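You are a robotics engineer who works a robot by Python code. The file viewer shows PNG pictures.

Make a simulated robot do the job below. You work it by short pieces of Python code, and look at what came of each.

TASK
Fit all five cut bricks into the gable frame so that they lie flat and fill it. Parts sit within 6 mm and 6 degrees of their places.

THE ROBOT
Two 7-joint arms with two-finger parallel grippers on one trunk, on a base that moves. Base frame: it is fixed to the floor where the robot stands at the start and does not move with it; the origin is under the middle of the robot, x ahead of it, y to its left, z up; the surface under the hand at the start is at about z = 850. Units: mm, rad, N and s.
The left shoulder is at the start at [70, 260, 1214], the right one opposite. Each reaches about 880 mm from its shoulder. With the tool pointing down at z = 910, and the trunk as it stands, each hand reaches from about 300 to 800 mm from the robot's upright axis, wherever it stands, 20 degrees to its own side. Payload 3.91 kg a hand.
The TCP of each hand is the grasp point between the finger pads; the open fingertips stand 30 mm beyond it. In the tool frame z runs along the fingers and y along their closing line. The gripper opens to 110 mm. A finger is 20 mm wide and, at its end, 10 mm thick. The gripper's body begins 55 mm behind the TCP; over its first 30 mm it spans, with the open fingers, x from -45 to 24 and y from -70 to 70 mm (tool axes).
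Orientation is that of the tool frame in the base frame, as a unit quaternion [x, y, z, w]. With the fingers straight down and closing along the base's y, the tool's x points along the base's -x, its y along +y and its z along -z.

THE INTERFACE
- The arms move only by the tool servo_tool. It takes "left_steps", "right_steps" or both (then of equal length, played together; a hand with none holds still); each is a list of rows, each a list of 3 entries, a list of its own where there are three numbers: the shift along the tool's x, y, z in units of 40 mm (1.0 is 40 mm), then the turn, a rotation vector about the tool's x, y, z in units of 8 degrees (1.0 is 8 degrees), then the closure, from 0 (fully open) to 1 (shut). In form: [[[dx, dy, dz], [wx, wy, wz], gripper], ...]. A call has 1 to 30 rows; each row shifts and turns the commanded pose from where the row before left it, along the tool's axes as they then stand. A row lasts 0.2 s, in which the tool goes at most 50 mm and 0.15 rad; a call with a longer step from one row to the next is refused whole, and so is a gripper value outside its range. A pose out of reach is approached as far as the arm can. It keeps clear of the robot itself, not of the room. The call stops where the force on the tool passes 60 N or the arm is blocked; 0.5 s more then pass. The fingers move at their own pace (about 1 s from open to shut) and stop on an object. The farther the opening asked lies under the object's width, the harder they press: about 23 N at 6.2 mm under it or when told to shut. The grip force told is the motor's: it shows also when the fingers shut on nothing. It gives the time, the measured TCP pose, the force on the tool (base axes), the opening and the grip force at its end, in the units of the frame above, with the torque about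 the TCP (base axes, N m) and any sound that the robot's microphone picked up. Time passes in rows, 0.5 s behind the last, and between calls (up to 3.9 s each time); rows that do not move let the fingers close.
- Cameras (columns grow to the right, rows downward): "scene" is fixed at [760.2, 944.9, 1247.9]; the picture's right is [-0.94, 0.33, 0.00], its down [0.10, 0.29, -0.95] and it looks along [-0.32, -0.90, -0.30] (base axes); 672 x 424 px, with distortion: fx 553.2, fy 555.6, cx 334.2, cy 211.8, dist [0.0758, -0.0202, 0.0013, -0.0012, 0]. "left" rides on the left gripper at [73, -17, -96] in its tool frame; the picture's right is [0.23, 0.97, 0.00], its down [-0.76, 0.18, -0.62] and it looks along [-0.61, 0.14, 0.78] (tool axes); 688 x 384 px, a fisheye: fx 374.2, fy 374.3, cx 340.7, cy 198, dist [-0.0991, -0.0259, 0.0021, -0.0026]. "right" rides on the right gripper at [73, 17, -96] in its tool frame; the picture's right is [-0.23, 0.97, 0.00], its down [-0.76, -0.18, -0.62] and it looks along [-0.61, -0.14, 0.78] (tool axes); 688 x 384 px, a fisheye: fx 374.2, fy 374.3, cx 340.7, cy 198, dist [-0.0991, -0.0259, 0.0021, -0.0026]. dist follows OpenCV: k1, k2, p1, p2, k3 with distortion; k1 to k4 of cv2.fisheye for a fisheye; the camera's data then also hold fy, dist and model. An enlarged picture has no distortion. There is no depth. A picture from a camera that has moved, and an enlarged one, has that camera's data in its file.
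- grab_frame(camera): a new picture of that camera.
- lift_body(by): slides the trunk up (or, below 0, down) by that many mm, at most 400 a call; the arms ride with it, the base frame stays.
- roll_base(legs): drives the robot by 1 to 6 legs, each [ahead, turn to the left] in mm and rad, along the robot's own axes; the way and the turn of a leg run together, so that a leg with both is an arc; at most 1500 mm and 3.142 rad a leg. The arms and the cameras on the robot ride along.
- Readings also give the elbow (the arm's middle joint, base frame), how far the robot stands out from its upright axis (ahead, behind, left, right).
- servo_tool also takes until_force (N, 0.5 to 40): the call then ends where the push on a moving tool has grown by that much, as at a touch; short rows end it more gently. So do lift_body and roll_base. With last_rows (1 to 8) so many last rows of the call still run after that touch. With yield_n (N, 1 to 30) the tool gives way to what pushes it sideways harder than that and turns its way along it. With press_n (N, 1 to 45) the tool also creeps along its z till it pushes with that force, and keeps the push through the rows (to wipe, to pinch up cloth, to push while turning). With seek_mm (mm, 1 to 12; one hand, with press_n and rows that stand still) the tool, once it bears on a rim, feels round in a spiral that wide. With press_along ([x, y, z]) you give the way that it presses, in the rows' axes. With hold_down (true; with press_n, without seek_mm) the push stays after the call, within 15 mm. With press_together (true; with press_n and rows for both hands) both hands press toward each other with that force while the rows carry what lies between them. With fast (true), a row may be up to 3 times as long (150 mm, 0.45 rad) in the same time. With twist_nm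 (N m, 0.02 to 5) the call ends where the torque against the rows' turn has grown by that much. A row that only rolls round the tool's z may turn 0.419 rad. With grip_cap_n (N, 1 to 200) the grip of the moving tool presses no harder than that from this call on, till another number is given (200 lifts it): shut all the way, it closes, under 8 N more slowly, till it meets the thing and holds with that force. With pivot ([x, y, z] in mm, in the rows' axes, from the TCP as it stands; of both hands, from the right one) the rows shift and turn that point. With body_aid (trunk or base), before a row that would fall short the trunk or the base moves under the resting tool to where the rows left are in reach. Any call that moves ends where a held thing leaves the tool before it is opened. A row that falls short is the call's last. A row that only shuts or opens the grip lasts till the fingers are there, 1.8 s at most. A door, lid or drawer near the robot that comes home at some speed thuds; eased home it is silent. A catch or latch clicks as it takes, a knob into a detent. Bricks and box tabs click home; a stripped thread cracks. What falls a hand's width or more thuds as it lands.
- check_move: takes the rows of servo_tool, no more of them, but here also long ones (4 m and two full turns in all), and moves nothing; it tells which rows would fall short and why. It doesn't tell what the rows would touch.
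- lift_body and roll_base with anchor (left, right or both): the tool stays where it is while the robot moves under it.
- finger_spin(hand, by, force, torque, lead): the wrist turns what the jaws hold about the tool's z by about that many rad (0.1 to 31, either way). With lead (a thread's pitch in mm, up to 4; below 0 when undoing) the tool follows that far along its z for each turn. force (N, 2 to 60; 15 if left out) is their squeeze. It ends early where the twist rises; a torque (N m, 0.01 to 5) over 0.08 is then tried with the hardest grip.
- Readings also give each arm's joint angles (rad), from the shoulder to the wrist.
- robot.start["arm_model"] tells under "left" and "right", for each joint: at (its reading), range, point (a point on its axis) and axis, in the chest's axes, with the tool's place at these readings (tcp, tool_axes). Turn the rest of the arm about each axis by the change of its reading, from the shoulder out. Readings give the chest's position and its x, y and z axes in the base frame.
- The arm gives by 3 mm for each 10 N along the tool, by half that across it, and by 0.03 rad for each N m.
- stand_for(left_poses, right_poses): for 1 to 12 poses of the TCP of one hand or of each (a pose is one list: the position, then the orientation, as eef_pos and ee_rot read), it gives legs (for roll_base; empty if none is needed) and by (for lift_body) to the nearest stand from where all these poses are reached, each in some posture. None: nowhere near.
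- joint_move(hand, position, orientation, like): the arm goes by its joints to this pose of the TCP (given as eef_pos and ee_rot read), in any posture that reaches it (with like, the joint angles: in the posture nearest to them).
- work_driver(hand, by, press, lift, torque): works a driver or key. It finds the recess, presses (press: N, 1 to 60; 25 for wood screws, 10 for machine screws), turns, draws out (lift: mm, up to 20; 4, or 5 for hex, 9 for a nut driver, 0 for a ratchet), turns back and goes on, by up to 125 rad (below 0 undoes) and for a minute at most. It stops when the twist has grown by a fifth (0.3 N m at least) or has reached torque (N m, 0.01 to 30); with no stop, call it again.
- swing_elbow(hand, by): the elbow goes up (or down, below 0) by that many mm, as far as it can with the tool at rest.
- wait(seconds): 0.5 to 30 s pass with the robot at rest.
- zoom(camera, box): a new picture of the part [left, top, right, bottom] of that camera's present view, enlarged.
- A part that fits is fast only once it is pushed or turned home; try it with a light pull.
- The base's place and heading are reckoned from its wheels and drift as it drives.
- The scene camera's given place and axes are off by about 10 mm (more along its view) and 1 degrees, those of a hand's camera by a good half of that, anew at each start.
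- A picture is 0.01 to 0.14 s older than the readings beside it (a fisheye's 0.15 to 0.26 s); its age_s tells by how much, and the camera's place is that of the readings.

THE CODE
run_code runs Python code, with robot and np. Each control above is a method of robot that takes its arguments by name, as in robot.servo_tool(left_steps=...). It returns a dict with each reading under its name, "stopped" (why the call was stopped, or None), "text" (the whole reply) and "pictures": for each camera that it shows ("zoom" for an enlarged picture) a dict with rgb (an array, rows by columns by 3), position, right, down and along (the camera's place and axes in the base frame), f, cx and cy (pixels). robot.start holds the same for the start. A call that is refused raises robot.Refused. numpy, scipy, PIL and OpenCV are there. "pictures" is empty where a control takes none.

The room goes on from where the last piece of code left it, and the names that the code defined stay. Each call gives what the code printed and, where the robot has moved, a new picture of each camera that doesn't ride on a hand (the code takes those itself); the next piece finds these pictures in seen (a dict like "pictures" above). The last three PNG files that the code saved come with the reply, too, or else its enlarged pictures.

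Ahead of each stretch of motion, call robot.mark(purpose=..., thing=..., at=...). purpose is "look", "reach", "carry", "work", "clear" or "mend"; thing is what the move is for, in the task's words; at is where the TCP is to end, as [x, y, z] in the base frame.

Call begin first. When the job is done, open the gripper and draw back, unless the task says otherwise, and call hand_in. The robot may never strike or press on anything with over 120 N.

Request:
begin()

```text
The code runs in /workdir/runs/start0.
clock: 0.0
left_eef_pos: [415.9, 373.2, 1189.6]
left_ee_rot: [0.0, 1.0, 0.0, 0.0]
left_force: [-0.7, -0.2, -0.1]
left_ft_torque: [0.01, 0.01, -0.01]
left_grip_width: 110.0
left_grasp_force: 0.1
left_joint angles: [-0.342, 2.433, 0.586, 2.072, -1.175, 0.716, 2.63]
left_elbow: [193.1, 494.8, 1489.2]
right_eef_pos: [454.1, -43.3, 1136.1]
right_ee_rot: [0.0, 1.0, 0.001, 0.0]
right_force: [-0.9, 0.1, -0.9]
right_ft_torque: [0.03, 0.01, -0.01]
right_grip_width: 110.1
right_grasp_force: 0.1
right_joint angles: [2.194, 0.124, -1.787, 1.812, -1.285, 0.569, -3.011]
right_elbow: [381.2, -277.7, 1428.2]
trunk travel left (down, up): [-724.0, 216.0]
robot x, y, heading: [0.6, -2.6, -0.002]
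stands out: [501.0, 284.0, 575.0, 340.0]
chest position: [0.2, 0.1, 1213.3]
chest axes: [[1.0, 0.0, -0.0002], [0.0, 1.0, -0.0002], [0.0002, 0.0002, 1.0]]
at 0 s; pictures: scene
```

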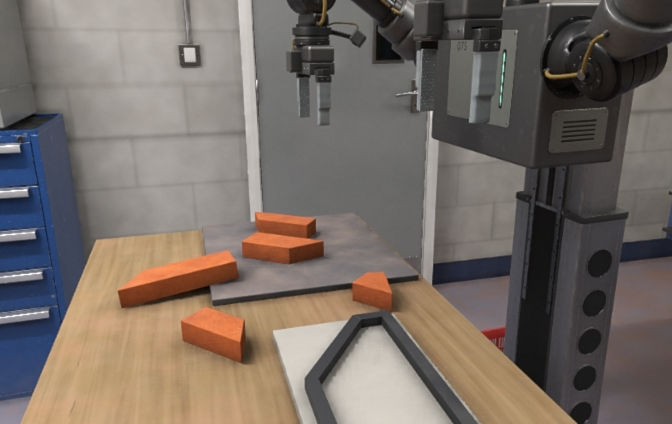

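```python
from PIL import Image
import cv2, os
print(robot.start.keys())
print(robot.start['arm_model'])
def sv(p,name,s=1):
    im=Image.fromarray(p['rgb'])
    if s!=1: im=im.resize((int(im.width*s),int(im.height*s)),Image.LANCZOS)
    im.save(name)
P={}
for c in ['left','right','scene']:
    r=robot.grab_frame(camera=c)
    P[c]=r['pictures'][c]
    print({k:v for k,v in P[c].items() if k!='rgb'})
    sv(P[c],c+'0.png',2)
```

```text
dict_keys(['stopped', 'text', 'clock', 'left_eef_pos', 'left_ee_rot', 'left_force', 'left_ft_torque', 'left_grip_width', 'left_grasp_force', 'left_joint angles', 'left_elbow', 'right_eef_pos', 'right_ee_rot', 'right_force', 'right_ft_torque', 'right_grip_width', 'right_grasp_force', 'right_joint angles', 'right_elbow', 'trunk travel left (down, up)', 'robot x, y, heading', 'stands out', 'chest position', 'chest axes', 'pictures', 'arm_model'])
{'left': {'at': [-0.34174, 2.43264, 0.58573, 2.07171, -1.17496, 0.71541, 2.63056], 'range': [[-1.15192, 2.96706], [-0.40143, 2.56563], [-2.56563, 2.56563], [0.03491, 2.51327], [-1.46608, 1.46608], [-2.00713, 2.00713], [-3.00197, 3.00197]], 'point': [[69.8, 187.6, 0.1], [69.8, 260.0, 0.1], [98.7, 333.9, 81.3], [194.1, 493.3, 272.6], [370.5, 346.8, 225.5], [414.9, 371.7, 167.0], [414.9, 371.7, 112.0]], 'axis': [[0.0, -1.0, -0.0002], [0.9422, 0.0001, -0.3349], [-0.2542, -0.651, -0.7153], [0.3392, 0.6326, -0.6963], [-0.6579, -0.3695, -0.6562], [-0.4896, 0.872, -0.0002], [-0.0004, 0.0, 1.0]], 'slides': [False, False, False, False, False, False, False], 'tcp': [415.0, 371.7, -23.0], 'tool_axes': [[-1.0, -0.0006, -0.0004], [-0.0006, 1.0, 0.0], [0.0004, 0.0, -1.0]]}, 'right': {'at': [2.19458, 0.12427, -1.78634, 1.81148, -1.28421, 0.56828, -3.00999], 'range': [[-1.15192, 2.96706], [-0.40143, 2.56563], [-2.56563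, 2.56563], [0.03491, 2.51327], [-1.46608, 1.46608], [-2.00713, 2.00713], [-3.00197, 3.00197]], 'point': [[69.8, -188.0, 0.1], [69.8, -260.3, 0.0], [161.2, -274.4, 65.9], [381.5, -277.2, 216.2], [413.1, -48.5, 177.7], [454.5, -43.0, 112.4], [454.5, -43.0, 57.4]], 'axis': [[0.0, -1.0, -0.0002], [0.5842, 0.0001, -0.8116], [0.8053, -0.1241, 0.5797], [-0.5492, 0.2122, 0.8083], [0.8354, 0.1106, 0.5385], [-0.1314, 0.9913, 0.0002], [0.0002, 0.0003, -1.0]], 'slides': [False, False, False, False, False, False, False], 'tcp': [454.6, -42.9, -77.6], 'tool_axes': [[-1.0, -0.0001, -0.0002], [-0.0001, 1.0, 0.0003], [0.0002, 0.0003, -1.0]]}}
{'position': array([ 342.7,  355.3, 1285.7]), 'right': array([-2.258e-01,  9.742e-01, -5.000e-04]), 'down': array([0.7613, 0.1768, 0.6238]), 'along': array([ 0.6078,  0.1404, -0.7816]), 'f': 374.2, 'cx': 340.7, 'cy': 198.0, 'fy': 374.3, 'dist': array([-0.0991, -0.0259,  0.0021, -0.0026]), 'model': 'fisheye', 'age_s': 0.221}
{'position': array([ 381.9,  -25.7, 1229.9]), 'right': array([ 2.265e-01,  9.740e-01, -5.000e-04]), 'down': array([ 0.7626, -0.1771,  0.6223]), 'along': array([ 0.606 , -0.1413, -0.7828]), 'f': 374.2, 'cx': 340.7, 'cy': 198.0, 'fy': 374.3, 'dist': array([-0.0991, -0.0259,  0.0021, -0.0026]), 'model': 'fisheye', 'age_s': 0.183}
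{'position': array([ 760.2,  944.9, 1247.9]), 'right': array([-0.9436,  0.3311,  0.    ]), 'down': array([ 0.1004,  0.2863, -0.9529]), 'along': array([-0.3155, -0.8991, -0.3034]), 'f': 553.2, 'cx': 334.2, 'cy': 211.8, 'fy': 555.6, 'dist': array([ 0.0758, -0.0202,  0.0013, -0.0012,  0.    ]), 'model': 'radial', 'age_s': 0.107}
at 0 s; pictures: left0.png, right0.png, scene0.png
```

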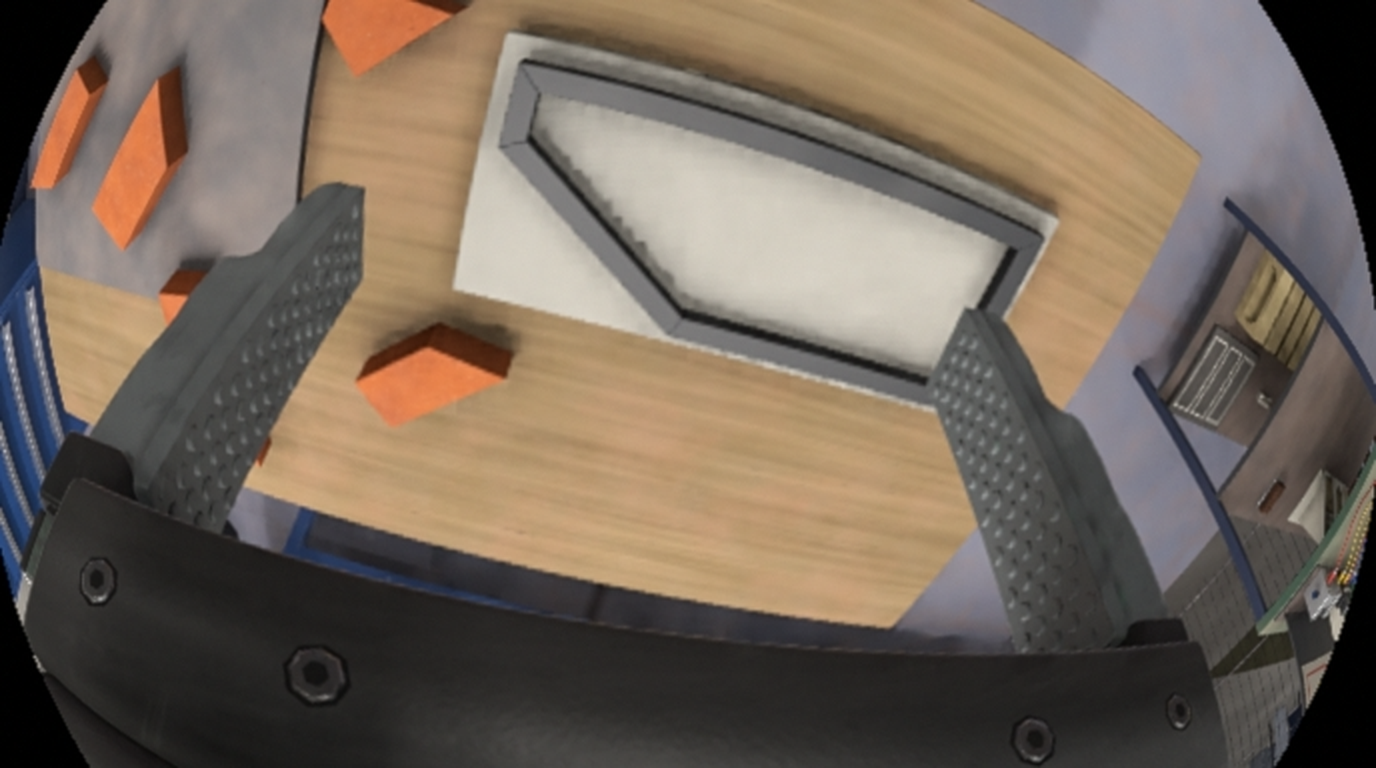

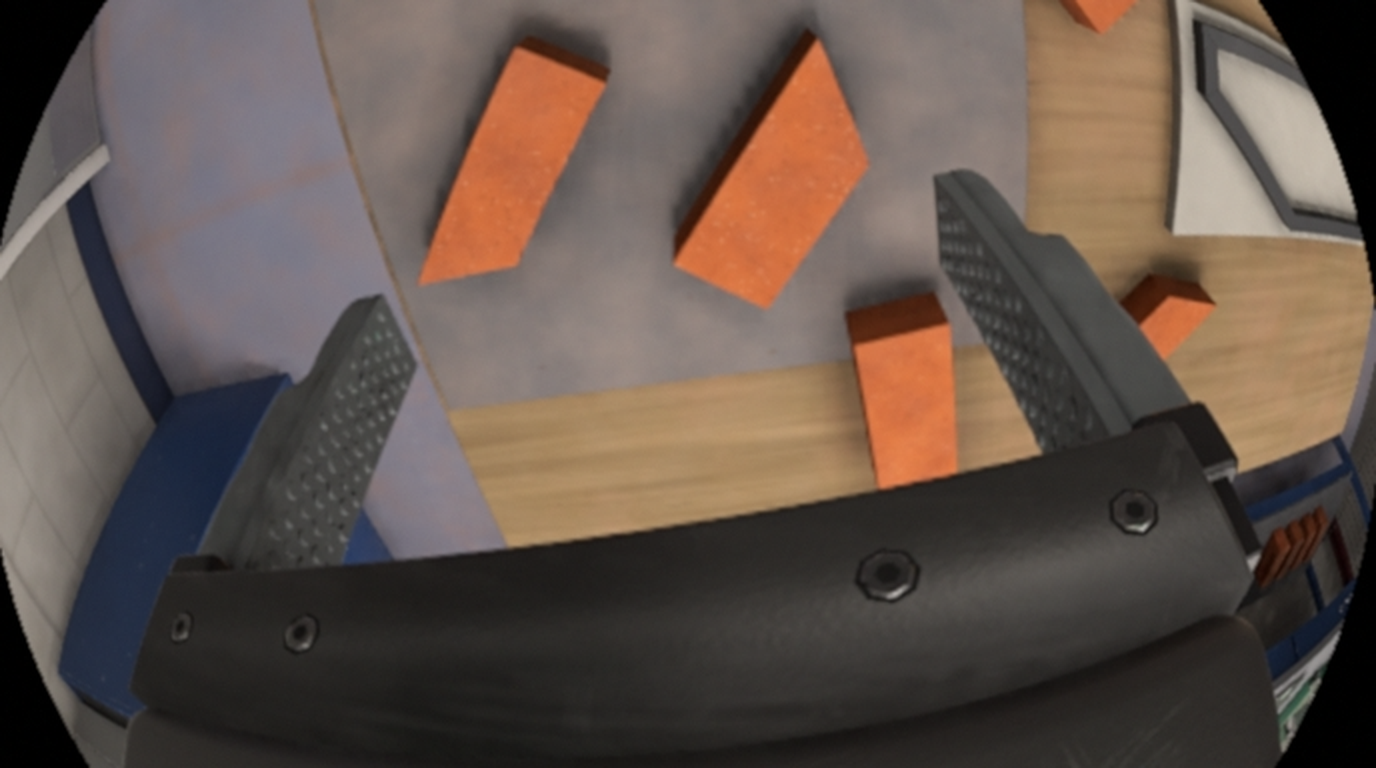

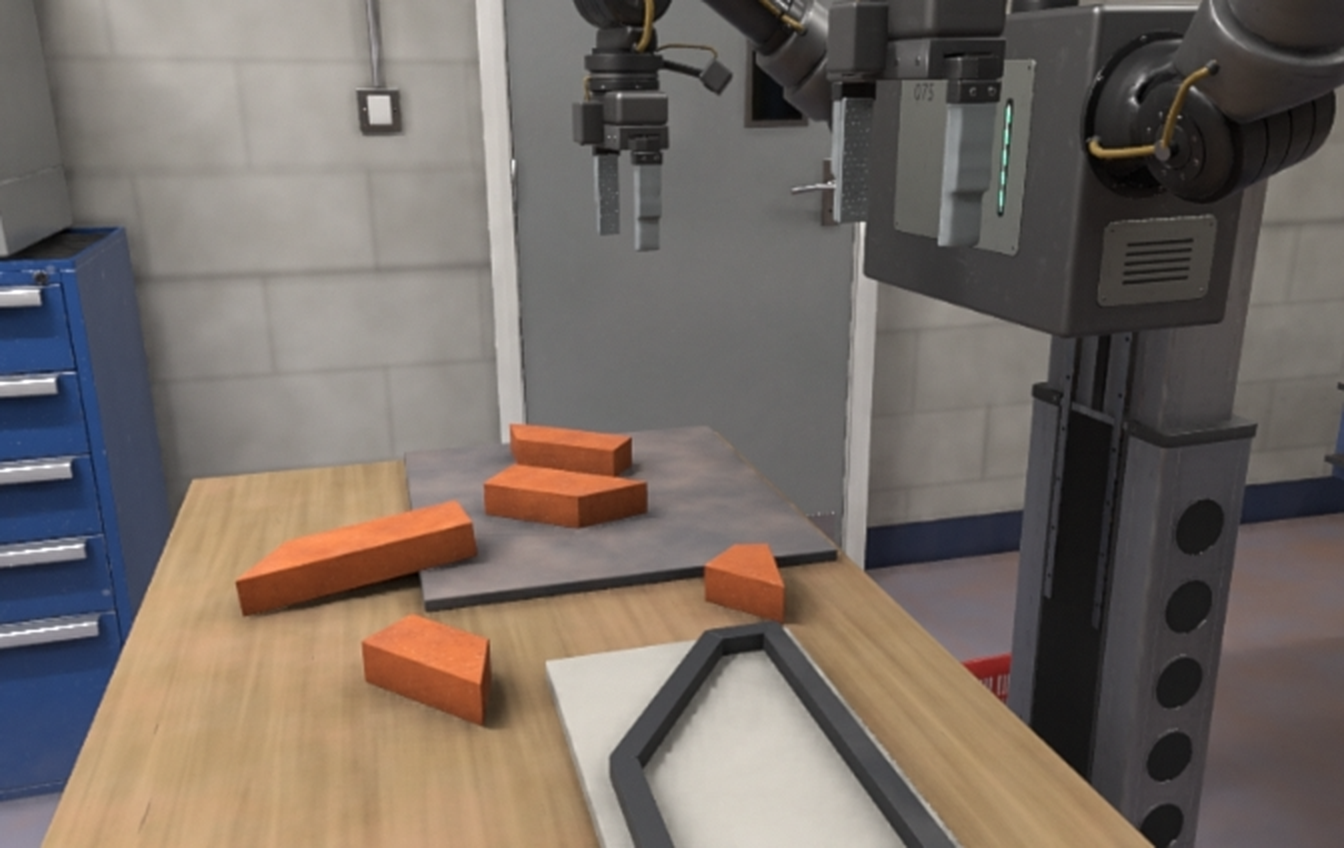

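```python
Z={}
def zm(cam,box,name):
    r=robot.zoom(camera=cam,box=box)
    p=r['pictures']['zoom']; Z[name]=p
    print(name,p['rgb'].shape,{k:v for k,v in p.items() if k!='rgb'})
    sv(p,name+'.png'); return p
zm('scene',[105,235,255,330],'sA')
zm('scene',[225,195,345,275],'sBC')
zm('scene',[160,295,272,370],'sD')
```

```text
sA (422, 672, 3) {'position': array([ 760.2,  944.9, 1247.9]), 'right': array([-0.9436,  0.3311,  0.    ]), 'down': array([ 0.1004,  0.2863, -0.9529]), 'along': array([-0.3155, -0.8991, -0.3034]), 'f': 2477.7, 'cx': 1018.4, 'cy': -101.7, 'age_s': 0.107}
sBC (422, 672, 3) {'position': array([ 760.2,  944.9, 1247.9]), 'right': array([-0.9436,  0.3311,  0.    ]), 'down': array([ 0.1004,  0.2863, -0.9529]), 'along': array([-0.3155, -0.8991, -0.3034]), 'f': 2937.2, 'cx': 596.1, 'cy': 88.8, 'age_s': 0.107}
sD (422, 672, 3) {'position': array([ 760.2,  944.9, 1247.9]), 'right': array([-0.9436,  0.3311,  0.    ]), 'down': array([ 0.1004,  0.2863, -0.9529]), 'along': array([-0.3155, -0.8991, -0.3034]), 'f': 3144.1, 'cx': 1001.0, 'cy': -465.8, 'age_s': 0.107}
at 0 s; pictures: sA.png, sBC.png, sD.png
```

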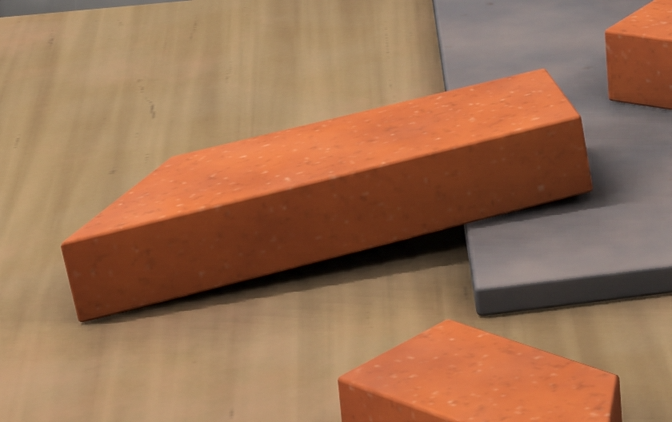

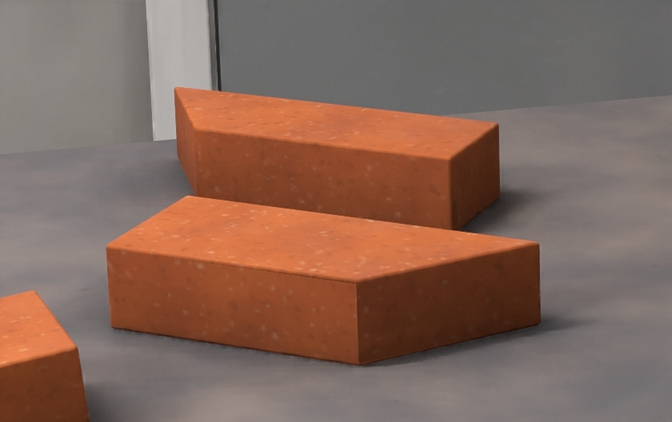

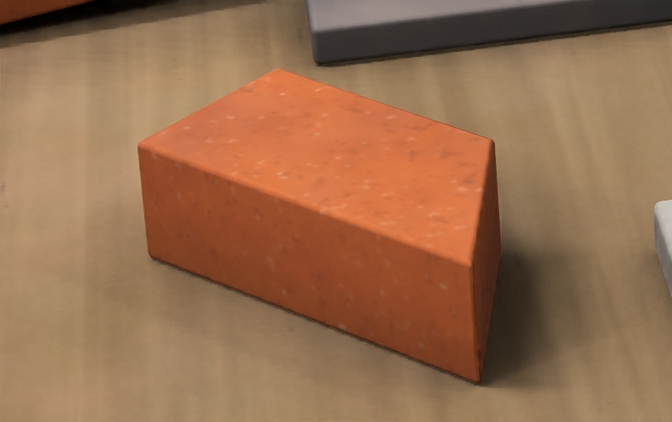

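```python
zm('scene',[325,260,437,335],'sE')
zm('scene',[265,295,485,424],'sF')
zm('left',[210,0,550,215],'lF')
```

```text
sE (422, 672, 3) {'position': array([ 760.2,  944.9, 1247.9]), 'right': array([-0.9436,  0.3311,  0.    ]), 'down': array([ 0.1004,  0.2863, -0.9529]), 'along': array([-0.3155, -0.8991, -0.3034]), 'f': 3147.4, 'cx': 70.3, 'cy': -272.3, 'age_s': 0.107}
sF (422, 672, 3) {'position': array([ 760.2,  944.9, 1247.9]), 'right': array([-0.9436,  0.3311,  0.    ]), 'down': array([ 0.1004,  0.2863, -0.9529]), 'along': array([-0.3155, -0.8991, -0.3034]), 'f': 1699.4, 'cx': 211.7, 'cy': -221.0, 'age_s': 0.107}
lF (688, 688, 3) {'position': array([ 342.7,  355.3, 1285.7]), 'right': array([-2.258e-01,  9.742e-01, -5.000e-04]), 'down': array([0.7613, 0.1768, 0.6238]), 'along': array([ 0.6078,  0.1404, -0.7816]), 'f': 553.8, 'cx': 239.8, 'cy': 540.9, 'age_s': 0.221}
at 0 s; pictures: sE.png, sF.png, lF.png
```

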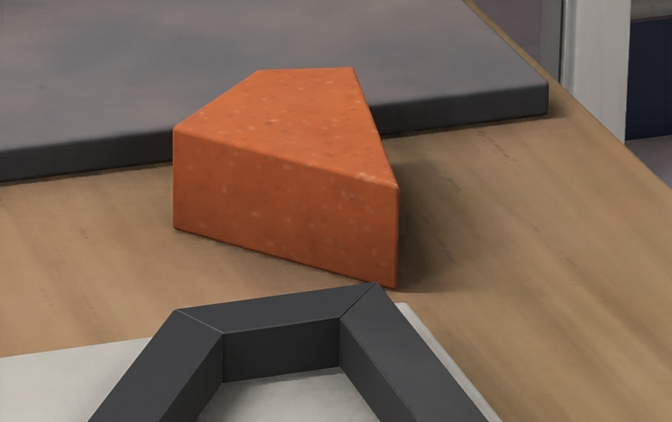

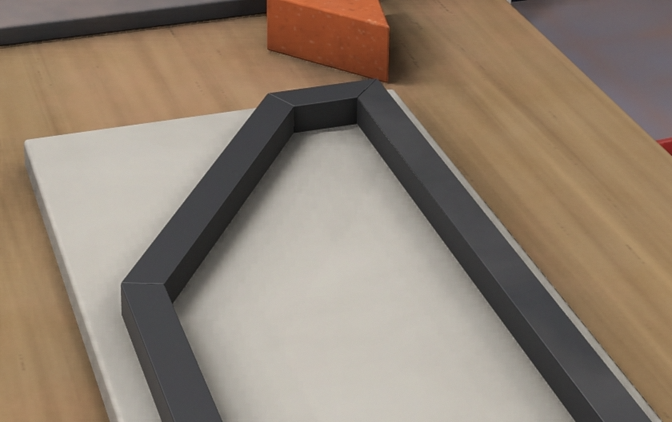

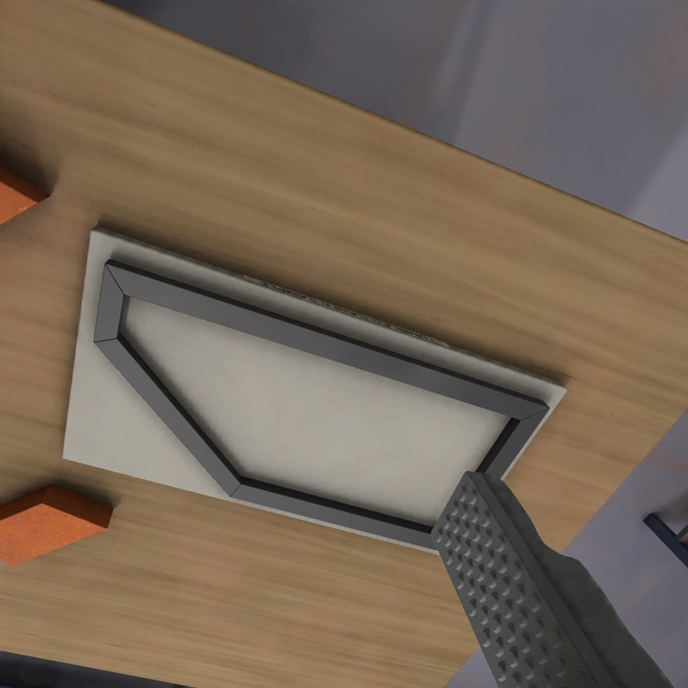

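```python
zm('right',[190,0,450,165],'rBC')
zm('left',[160,140,280,225],'lD')
zm('left',[140,0,290,90],'lE')
```

```text
rBC (688, 688, 3) {'position': array([ 381.9,  -25.7, 1229.9]), 'right': array([ 2.265e-01,  9.740e-01, -5.000e-04]), 'down': array([ 0.7626, -0.1771,  0.6223]), 'along': array([ 0.606 , -0.1413, -0.7828]), 'f': 792.6, 'cx': 407.4, 'cy': 646.4, 'age_s': 0.183}
lD (688, 688, 3) {'position': array([ 342.7,  355.3, 1285.7]), 'right': array([-2.258e-01,  9.742e-01, -5.000e-04]), 'down': array([0.7613, 0.1768, 0.6238]), 'along': array([ 0.6078,  0.1404, -0.7816]), 'f': 1792.7, 'cx': 982.6, 'cy': 429.1, 'age_s': 0.221}
lE (688, 688, 3) {'position': array([ 342.7,  355.3, 1285.7]), 'right': array([-2.258e-01,  9.742e-01, -5.000e-04]), 'down': array([0.7613, 0.1768, 0.6238]), 'along': array([ 0.6078,  0.1404, -0.7816]), 'f': 1117.5, 'cx': 846.6, 'cy': 930.2, 'age_s': 0.221}
at 0 s; pictures: rBC.png, lD.png, lE.png
```

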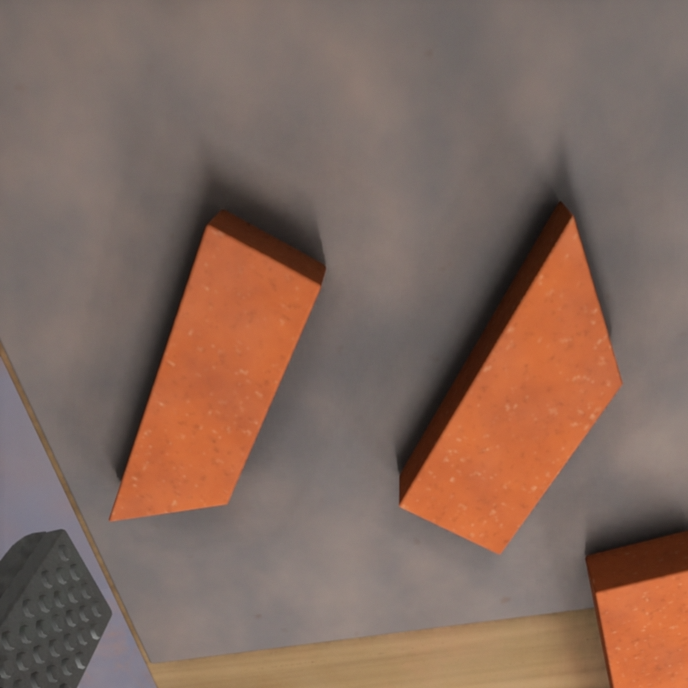

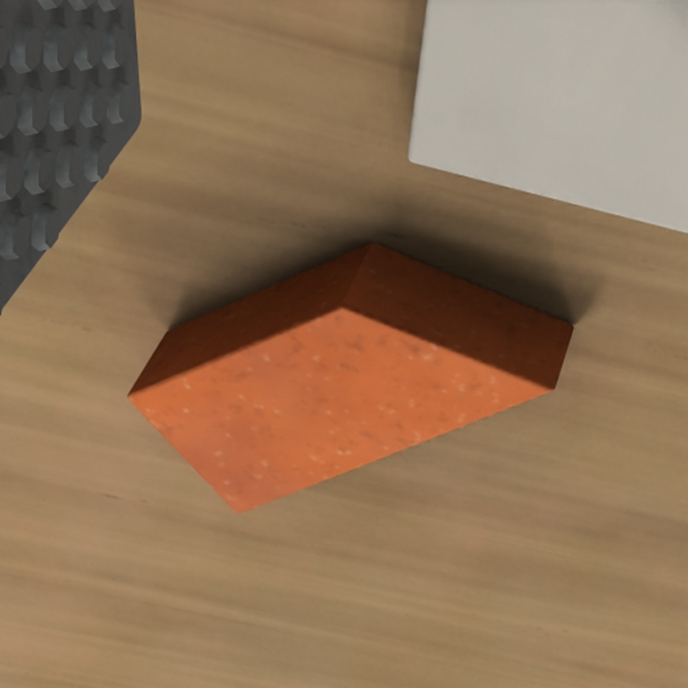

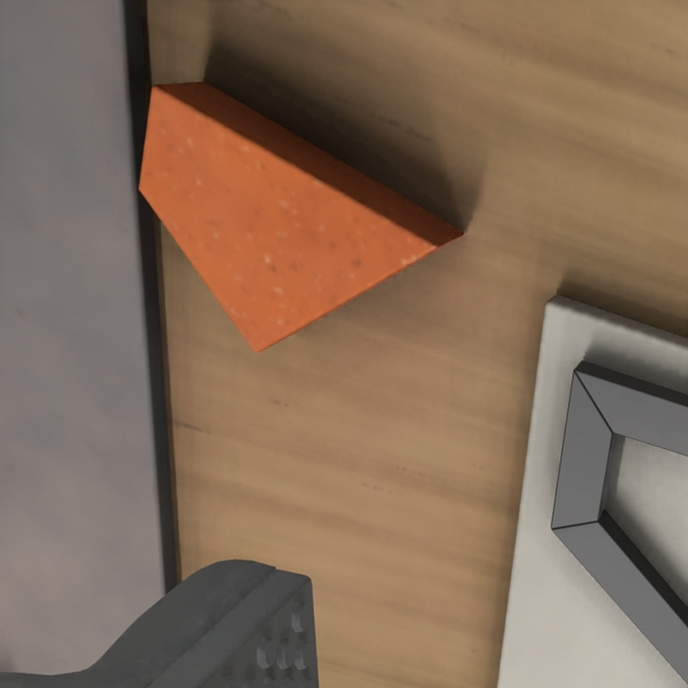

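```python
zm('left',[340,30,470,100],'lLabel')
zm('left',[225,10,355,180],'lF1')
zm('left',[430,95,540,215],'lF2')
```

```text
lLabel (688, 688, 3) {'position': array([ 342.7,  355.3, 1285.7]), 'right': array([-2.258e-01,  9.742e-01, -5.000e-04]), 'down': array([0.7613, 0.1768, 0.6238]), 'along': array([ 0.6078,  0.1404, -0.7816]), 'f': 1681.2, 'cx': 3.6, 'cy': 1014.9, 'age_s': 0.221}
lF1 (688, 688, 3) {'position': array([ 342.7,  355.3, 1285.7]), 'right': array([-2.258e-01,  9.742e-01, -5.000e-04]), 'down': array([0.7613, 0.1768, 0.6238]), 'along': array([ 0.6078,  0.1404, -0.7816]), 'f': 1242.9, 'cx': 547.1, 'cy': 747.8, 'age_s': 0.221}
lF2 (688, 688, 3) {'position': array([ 342.7,  355.3, 1285.7]), 'right': array([-2.258e-01,  9.742e-01, -5.000e-04]), 'down': array([0.7613, 0.1768, 0.6238]), 'along': array([ 0.6078,  0.1404, -0.7816]), 'f': 1730.2, 'cx': -423.8, 'cy': 585.8, 'age_s': 0.221}
at 0 s; pictures: lLabel.png, lF1.png, lF2.png
```

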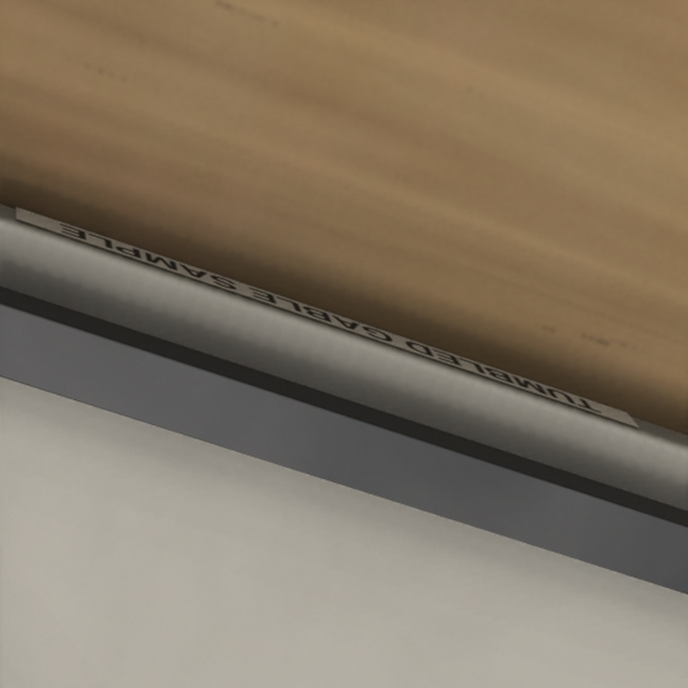

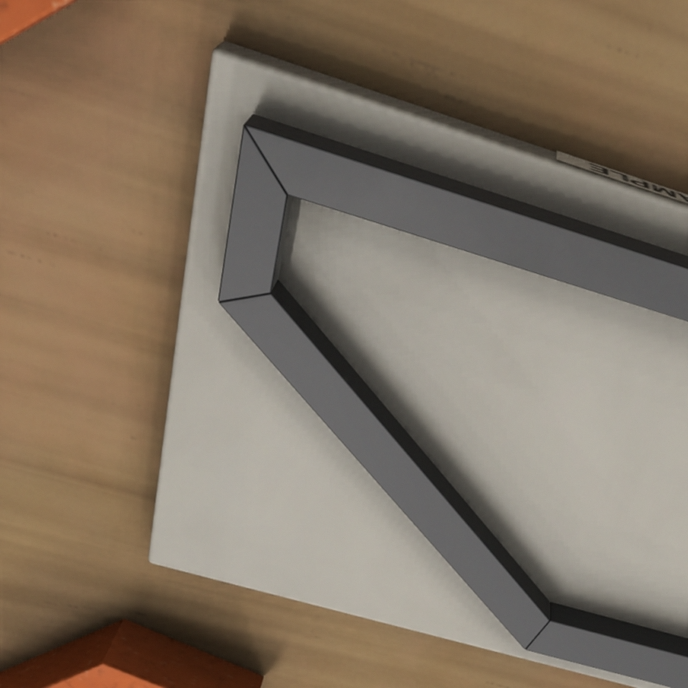

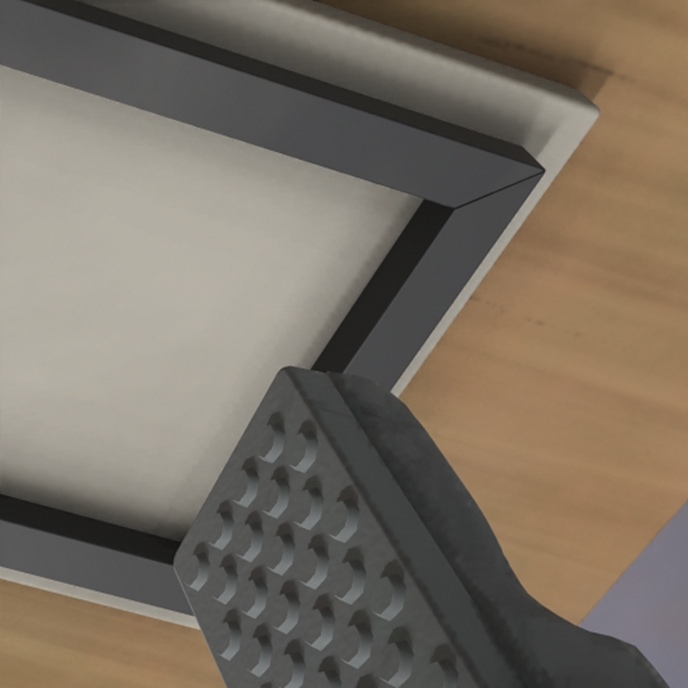

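```python
zm('right',[400,130,510,255],'rA')
zm('right',[500,0,688,190],'rF')
zm('left',[10,15,150,170],'lBC')
```

```text
rA (688, 688, 3) {'position': array([ 381.9,  -25.7, 1229.9]), 'right': array([ 2.265e-01,  9.740e-01, -5.000e-04]), 'down': array([ 0.7626, -0.1771,  0.6223]), 'along': array([ 0.606 , -0.1413, -0.7828]), 'f': 1839.8, 'cx': -271.0, 'cy': 374.7, 'age_s': 0.183}
rF (688, 688, 3) {'position': array([ 381.9,  -25.7, 1229.9]), 'right': array([ 2.265e-01,  9.740e-01, -5.000e-04]), 'down': array([ 0.7626, -0.1771,  0.6223]), 'along': array([ 0.606 , -0.1413, -0.7828]), 'f': 324.4, 'cx': -7.7, 'cy': 695.4, 'age_s': 0.183}
lBC (688, 688, 3) {'position': array([ 342.7,  355.3, 1285.7]), 'right': array([-2.258e-01,  9.742e-01, -5.000e-04]), 'down': array([0.7613, 0.1768, 0.6238]), 'along': array([ 0.6078,  0.1404, -0.7816]), 'f': 334.1, 'cx': 716.4, 'cy': 716.4, 'age_s': 0.221}
at 0 s; pictures: rA.png, rF.png, lBC.png
```

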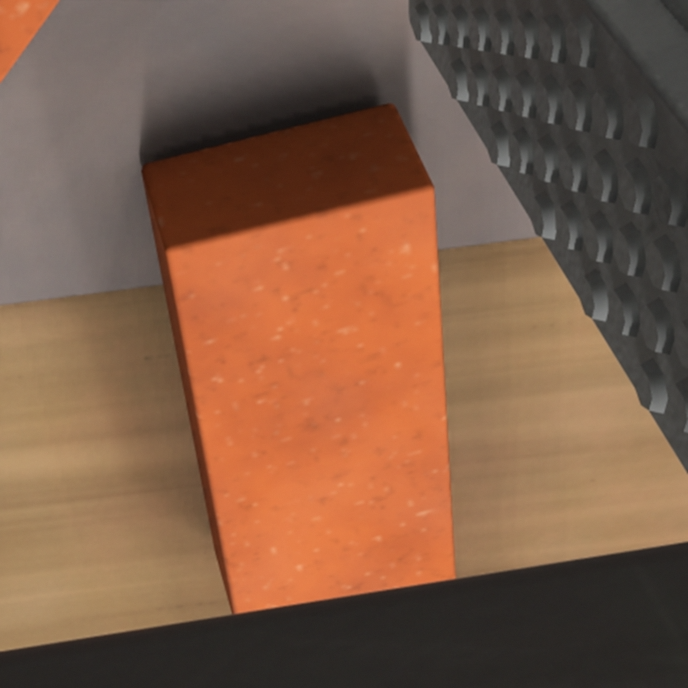

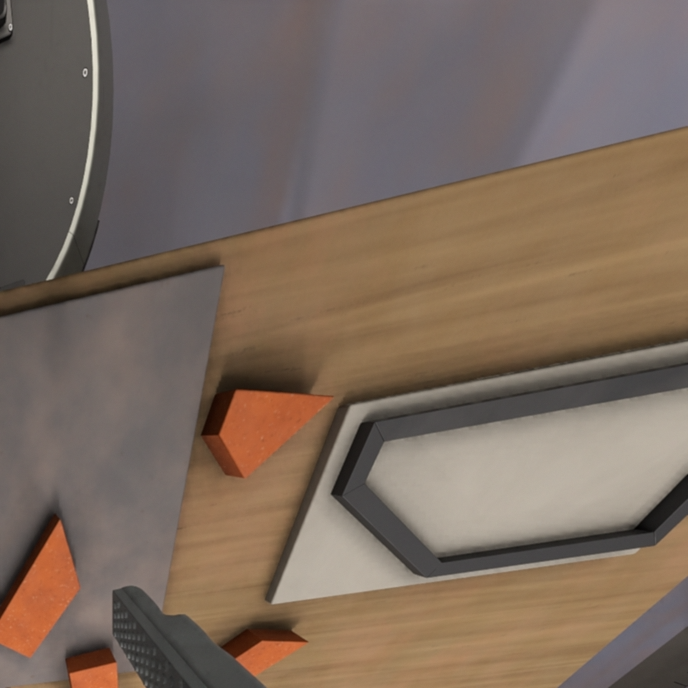

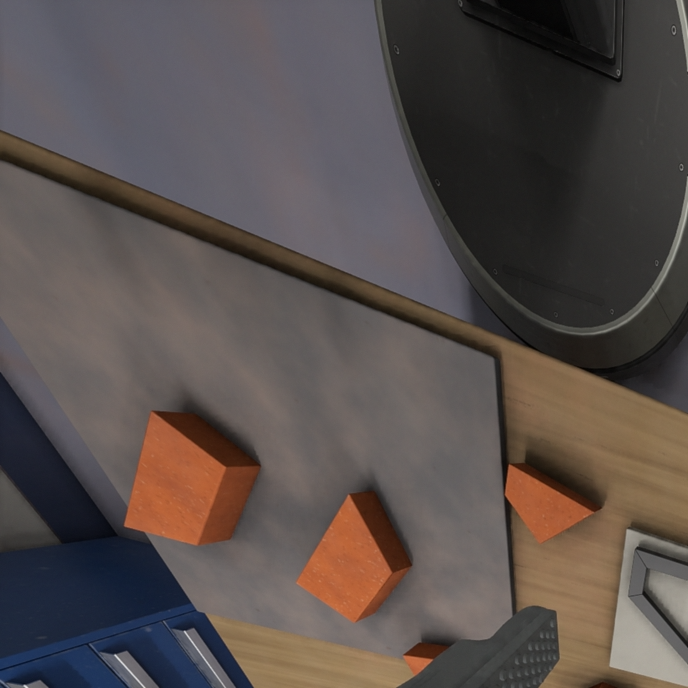

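```python
zm('right',[590,0,680,120],'rF1')
zm('right',[525,0,575,30],'rE')
zm('right',[555,130,615,185],'rD')
```

```text
rF1 (688, 688, 3) {'position': array([ 381.9,  -25.7, 1229.9]), 'right': array([ 2.265e-01,  9.740e-01, -5.000e-04]), 'down': array([ 0.7626, -0.1771,  0.6223]), 'along': array([ 0.606 , -0.1413, -0.7828]), 'f': 368.1, 'cx': -101.4, 'cy': 789.1, 'age_s': 0.183}
rE (688, 688, 3) {'position': array([ 381.9,  -25.7, 1229.9]), 'right': array([ 2.265e-01,  9.740e-01, -5.000e-04]), 'down': array([ 0.7626, -0.1771,  0.6223]), 'along': array([ 0.606 , -0.1413, -0.7828]), 'f': 1939.4, 'cx': -1221.1, 'cy': 1706.5, 'age_s': 0.183}
rD (688, 688, 3) {'position': array([ 381.9,  -25.7, 1229.9]), 'right': array([ 2.265e-01,  9.740e-01, -5.000e-04]), 'down': array([ 0.7626, -0.1771,  0.6223]), 'along': array([ 0.606 , -0.1413, -0.7828]), 'f': 1910.6, 'cx': -1295.9, 'cy': 628.9, 'age_s': 0.183}
at 0 s; pictures: rF1.png, rE.png, rD.png
```

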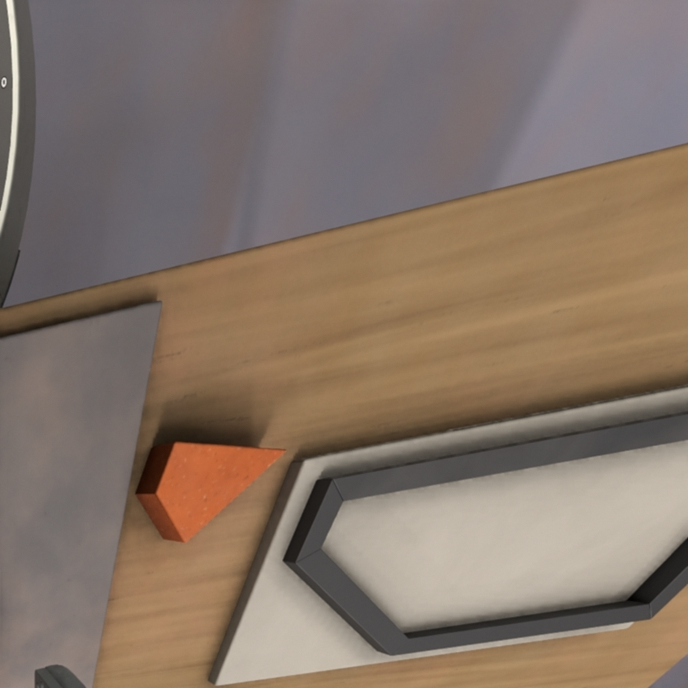

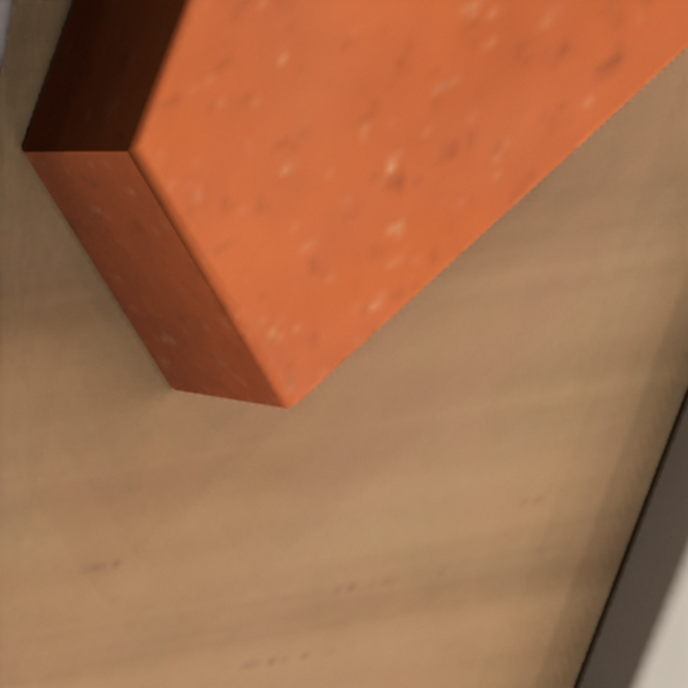

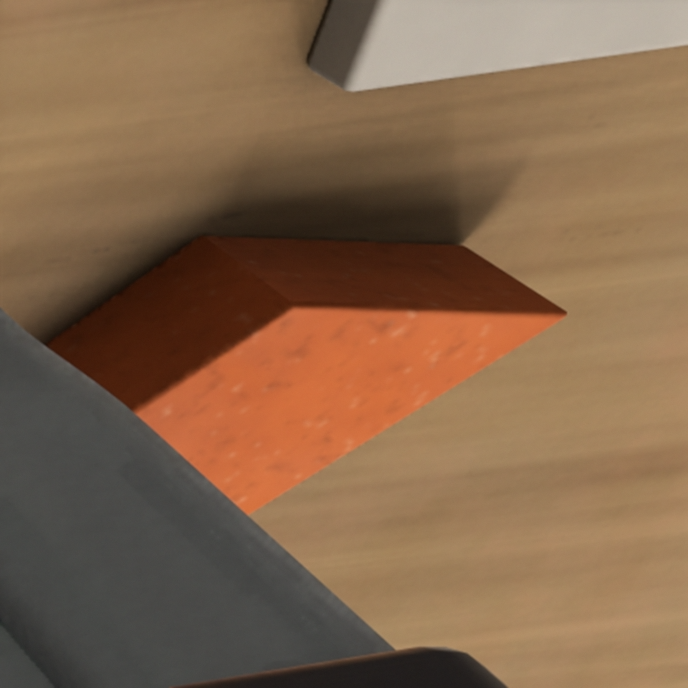

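```python
from scipy.spatial.transform import Rotation as Rot
from scipy.optimize import least_squares
np.set_printoptions(precision=2,suppress=True,linewidth=160)
OBS={
'sA':{'A1':(62,246),'A2':(172,157),'A3':(546,68),'A4':(581,117),'A1b':(80,322),'A4b':(592,191),'G1':(476,290),'G1b':(479,316)},
'rA':{'A3':(167,247),'A4':(433,185),'A3b':(143,165),'A4b':(394,103)},
'sBC':{'B1':(175,87),'B2':(195,130),'B3':(450,160),'B4':(499,123),'B4b':(500,198),'C1':(539,242),'C2':(357,282),'C3':(106,246),'C4':(188,195),'C1b':(540,323),'C2b':(360,365),'C3b':(111,327)},
'rBC':{'B1':(110,521),'B2':(229,504),'B3':(322,285),'B4':(208,225),'B4b':(222,209),'B3b':(326,267),'C1':(573,215),'C2':(622,384),'C3':(501,555),'C4':(400,506),'C1b':(563,201),'C4b':(399,477)},
'sD':{'D1':(471,263),'D2':(494,140),'D3':(278,69),'D4':(138,146),'D1b':(480,384),'D4b':(150,257)},
'lD':{'D1':(555,389),'D2':(343,306),'D3':(128,397),'D4':(239,514),'D1b':(574,325),'D2b':(374,241),'D3b':(169,330),'P1':(409,161)},
'rD':{'D1':(567,313),'D2':(292,305),'D1b':(463,245),'D2b':(205,235),'P1':(346,92),'P1b':(306,65)},
'sE':{'E1':(398,188),'E2':(352,67),'E3':(259,70),'E4':(173,129),'E1b':(396,289),'E4b':(174,229),'O0':(377,282),'O1':(179,309),'I0':(340,317),'I1':(223,333),'I0b':(340,367),'I1b':(223,382),'G0':(549,83),'G0b':(548,114)},
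'lE':{'E1':(437,246),'E2':(153,86),'E3':(139,189),'E4':(257,352),'E1b':(465,234),'E2b':(204,81),'O0':(575,371),'O1':(552,529),'I0':(613,433),'I1':(599,521)},
'rE':{'E3':(131,151),'E3b':(23,151),'E4':(288,408),'E4b':(173,388)},
'sF':{'O2':(122,284),'I2':(164,284),'P1':(25,140)},
'lF1':{'O0':(245,124),'I0':(287,194),'O1':(219,301),'I1':(272,293),'O2':(527,649),'I2':(550,620),'I2b':(553,603),'P1':(150,562)},
'lF2':{'O4':(545,171),'I4':(454,208)},
'rF1':{'E1':(287,450),'E2':(175,442),'I3':(649,604),'O3':(653,617),'I3b':(634,599),'I2':(411,638),'O1':(296,565),'I1':(321,548),'I0':(344,500),'O0':(333,478)},
'lBC':{'B1':(125,527),'B2':(198,545),'B3':(226,466),'B4':(152,411),'B3b':(261,465),'C1':(350,494),'C2':(394,570),'C3':(356,622),'C4':(297,584),'C2b':(411,565),'C1b':(374,491)},
}
camof=lambda n:{'s':'scene','l':'left','r':'right'}[n[0]]
def camR(p): 
    M=np.array([p['right'],p['down'],p['along']]).T
    u,s,vt=np.linalg.svd(M); return u@vt
def corr(p,c):
    R=camR(p); return p['position']+R@c[:3], R@Rot.from_rotvec(c[3:]).as_matrix()
def proj(p,c,X):
    t,R=corr(p,c); q=(np.asarray(X)-t)@R
    return np.stack([p['f']*q[...,0]/q[...,2]+p['cx'],p['f']*q[...,1]/q[...,2]+p['cy']],-1)
def unproj(p,c,uv,z):
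    t,R=corr(p,c); d=R@np.array([(uv[0]-p['cx'])/p['f'],(uv[1]-p['cy'])/p['f'],1])
    return t+d*(z-t[2])/d[2]
names=sorted({k.rstrip('b') for o in OBS.values() for k in o})
def zof(k,h):
    zt,hb,hg,hp,hf=h; b=k.endswith('b'); g=k[0]
    if g in 'BC': return zt+hg+(0 if b else hb)
    if g in 'DEA': return zt+(0 if b else hb)
    if g=='G': return zt+(0 if b else hg)
    if g=='P': return zt+(0 if b else hp)
    return zt+hp+(0 if b else hf)
h0=np.array([850,32,10,10,14.])
xy0={}
for n,o in OBS.items():
    for k,uv in o.items(): xy0.setdefault(k.rstrip('b'),unproj(Z[n],np.zeros(6),uv,zof(k,h0))[:2])
def unpack(x):
    C={'scene':x[0:6],'left':x[6:12],'right':x[12:18]}; h=x[18:23]; a=x[23:26]
    xy={k:x[26+2*i:28+2*i] for i,k in enumerate(names)}
    return C,h,a,xy
def pt(k,h,a,xy):
    X=np.r_[xy[k.rstrip('b')],zof(k,h)]
    if k[0]=='A':
        o=np.r_[xy['A1'],h[0]]
        X=o+Rot.from_rotvec([a[0],a[1],0]).apply(X-o)+[0,0,a[2]]
    return X
def res(x):
    C,h,a,xy=unpack(x); r=[]
    for n,o in OBS.items():
        for k,uv in o.items():
            r+=list((proj(Z[n],C[camof(n)],pt(k,h,a,xy))-uv)/(1+Z[n]['f']/2000))
    for c,s in (('scene',1),('left',.6),('right',.6)):
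        r+=list(C[c][:3]/(s*np.array([6,6,10])))+list(C[c][3:]/(s*0.011))
    r+=[(h[0]-850)/10,a[2]/0.5]
    return np.array(r)
x0=np.r_[np.zeros(18),h0,0,0,0,np.concatenate([xy0[k] for k in names])]
s=least_squares(res,x0,x_scale='jac',loss='soft_l1')
C,h,a,xy=unpack(s.x)
print(np.sqrt(np.mean(s.fun**2)),h,np.degrees(a[:2]),a[2])
for c in C: print(c,C[c][:3],np.degrees(C[c][3:]))
for n,o in OBS.items():
    print(n,{k:tuple(np.round(proj(Z[n],C[camof(n)],pt(k,h,a,xy))-uv,1).tolist()) for k,uv in o.items()})
def polyinfo(Q):
    Q=np.array(Q); n=len(Q)
    L=[np.linalg.norm(Q[(i+1)%n]-Q[i]) for i in range(n)]
    A=[np.degrees(np.arccos(np.dot(Q[i-1]-Q[i],Q[(i+1)%n]-Q[i])/L[i]/L[i-1])) for i in range(n)]
    ar=0.5*sum(Q[i,0]*Q[(i+1)%n,1]-Q[i,1]*Q[(i+1)%n,0] for i in range(n))
    return np.array(L),np.array(A),round(ar)
for g in 'ABCDE':
    Q=[xy[g+str(i)] for i in (1,2,3,4)]
    print(g,np.array(Q).tolist().__len__(),np.round(Q,1).tolist(),*polyinfo(Q))
for g in 'IO':
    Q=[xy[g+str(i)] for i in range(5)]
    print(g,np.round(Q,1).tolist(),*polyinfo(Q))
print(xy['G0'],xy['G1'],xy['P1'])
```

```text
0.6286659610002927 [852.64  30.55  11.81  13.23  13.93] [0.23 4.98] 0.04505232978597421
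scene [ 0.5  -1.64 -2.41] [0.6  0.04 0.47]
left [ 0.47 -3.87  9.26] [-0.05 -0.02 -0.02]
right [-0.14  2.88 -2.72] [-0.3   0.13  0.19]
sA {'A1': (-0.2, -1.0), 'A2': (0.0, 0.0), 'A3': (0.1, 0.7), 'A4': (-0.4, 0.2), 'A1b': (0.2, 0.9), 'A4b': (0.4, -0.2), 'G1': (0.3, -2.2), 'G1b': (-0.3, 2.1)}
rA {'A3': (0.5, 0.9), 'A4': (0.3, 0.3), 'A3b': (-0.6, -0.9), 'A4b': (-0.4, -0.3)}
sBC {'B1': (-0.2, -0.1), 'B2': (0.1, -0.9), 'B3': (0.9, -1.1), 'B4': (0.0, 0.6), 'B4b': (0.4, -1.7), 'C1': (0.5, 1.3), 'C2': (0.2, -0.4), 'C3': (-0.1, 0.9), 'C4': (-1.1, 1.6), 'C1b': (0.6, 1.3), 'C2b': (0.0, -0.0), 'C3b': (-0.3, 0.8)}
rBC {'B1': (0.3, 0.4), 'B2': (-0.3, -0.3), 'B3': (-1.3, 0.4), 'B4': (0.1, 0.1), 'B4b': (0.3, 0.4), 'B3b': (0.5, -0.8), 'C1': (0.3, 0.6), 'C2': (-0.2, -0.5), 'C3': (-0.1, -0.7), 'C4': (-0.4, 0.2), 'C1b': (-2.1, -0.4), 'C4b': (0.9, -0.1)}
sD {'D1': (1.2, 1.8), 'D2': (-0.0, 1.1), 'D3': (0.4, 0.4), 'D4': (-0.2, -1.7), 'D1b': (-0.2, -1.1), 'D4b': (-1.3, -1.8)}
lD {'D1': (-0.8, 0.2), 'D2': (0.8, -1.1), 'D3': (0.7, -1.1), 'D4': (1.3, -1.0), 'D1b': (0.0, 0.1), 'D2b': (0.3, 1.5), 'D3b': (-1.0, 1.6), 'P1': (-1.1, 0.3)}
rD {'D1': (1.0, 0.6), 'D2': (0.4, -1.1), 'D1b': (-0.6, -0.2), 'D2b': (-3.0, 0.4), 'P1': (3.1, -0.3), 'P1b': (0.1, 0.7)}
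sE {'E1': (-0.0, -1.6), 'E2': (0.9, 0.6), 'E3': (-1.0, 0.4), 'E4': (0.5, -1.1), 'E1b': (-0.6, 0.1), 'E4b': (-0.7, -2.1), 'O0': (0.1, -0.3), 'O1': (-3.4, 0.2), 'I0': (0.7, -0.5), 'I1': (0.3, 0.3), 'I0b': (-0.3, -0.3), 'I1b': (-0.1, 2.0), 'G0': (0.2, -2.4), 'G0b': (-0.2, 2.3)}
lE {'E1': (0.7, 0.9), 'E2': (0.9, -0.9), 'E3': (0.5, 0.0), 'E4': (-1.3, 0.3), 'E1b': (-0.2, -1.0), 'E2b': (-1.0, 0.7), 'O0': (0.0, -1.1), 'O1': (-0.1, -0.3), 'I0': (0.2, -0.6), 'I1': (-0.2, 0.1)}
rE {'E3': (0.2, -0.1), 'E3b': (-0.7, -0.3), 'E4': (0.2, -0.2), 'E4b': (1.1, 0.3)}
sF {'O2': (0.2, -0.0), 'I2': (0.5, 1.4), 'P1': (0.2, -1.3)}
lF1 {'O0': (0.1, 0.6), 'I0': (0.5, 0.1), 'O1': (0.3, 0.2), 'I1': (-0.5, -0.2), 'O2': (-0.1, 0.2), 'I2': (1.9, 0.9), 'I2b': (-1.2, -1.8), 'P1': (-1.4, 0.2)}
lF2 {'O4': (-0.0, 0.0), 'I4': (-0.0, 0.0)}
rF1 {'E1': (-0.2, -0.2), 'E2': (-0.1, 0.5), 'I3': (3.6, -0.7), 'O3': (-0.0, -0.0), 'I3b': (-5.9, 0.8), 'I2': (-1.1, 0.3), 'O1': (-0.1, -2.7), 'I1': (0.3, 0.1), 'I0': (-0.5, 0.6), 'O0': (0.2, 0.6)}
lBC {'B1': (-0.1, -0.7), 'B2': (0.3, 0.4), 'B3': (-0.0, 0.6), 'B4': (-0.2, -0.6), 'B3b': (0.5, 0.3), 'C1': (-0.1, 0.0), 'C2': (-1.2, 2.6), 'C3': (-0.6, 1.0), 'C4': (-0.3, -1.3), 'C2b': (1.8, -0.0), 'C1b': (1.4, -0.1)}
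A 4 [[810.7, 88.4], [772.1, 27.2], [628.8, 16.8], [625.1, 73.9]] [ 72.36 143.63  57.31 186.17] [ 53.33 126.38  89.62  90.67] -9518
B 4 [[538.6, -209.6], [542.7, -150.1], [458.8, -78.4], [428.0, -114.0]] [ 59.59 110.45  47.07 146.09] [ 53.15 126.53  90.21  90.11] 6083
C 4 [[456.8, 22.9], [526.8, 36.8], [600.8, -27.7], [562.8, -70.8]] [ 71.38  98.15  57.51 141.45] [ 52.76 127.63  89.71  89.89] -6841
D 4 [[664.4, 308.7], [648.7, 251.9], [693.4, 194.2], [730.9, 223.1]] [ 58.94  73.03  47.38 108.37] [ 53.37 126.69  90.15  89.78] 4293
E 4 [[421.6, 246.7], [399.6, 169.0], [426.5, 161.2], [464.4, 190.3]] [80.8  27.98 47.83 70.77] [ 52.98  90.41 126.21  90.4 ] 2823
I [[463.8, 303.2], [494.5, 301.2], [593.8, 415.4], [608.1, 606.5], [486.8, 613.6]] [ 30.74 151.4  191.61 121.53 311.21] [ 89.56 127.23 143.26  89.07  90.89] 32382
O [[447.4, 289.3], [500.9, 285.3], [608.5, 409.0], [622.5, 618.5], [472.8, 630.1]] [ 53.62 164.   209.92 150.17 341.74] [ 89.97 126.8  142.78  90.61  89.84] 45219
[329.36 159.41] [677.78 133.71] [611.52 263.22]
at 0 s; pictures: none, as the robot has not moved
```

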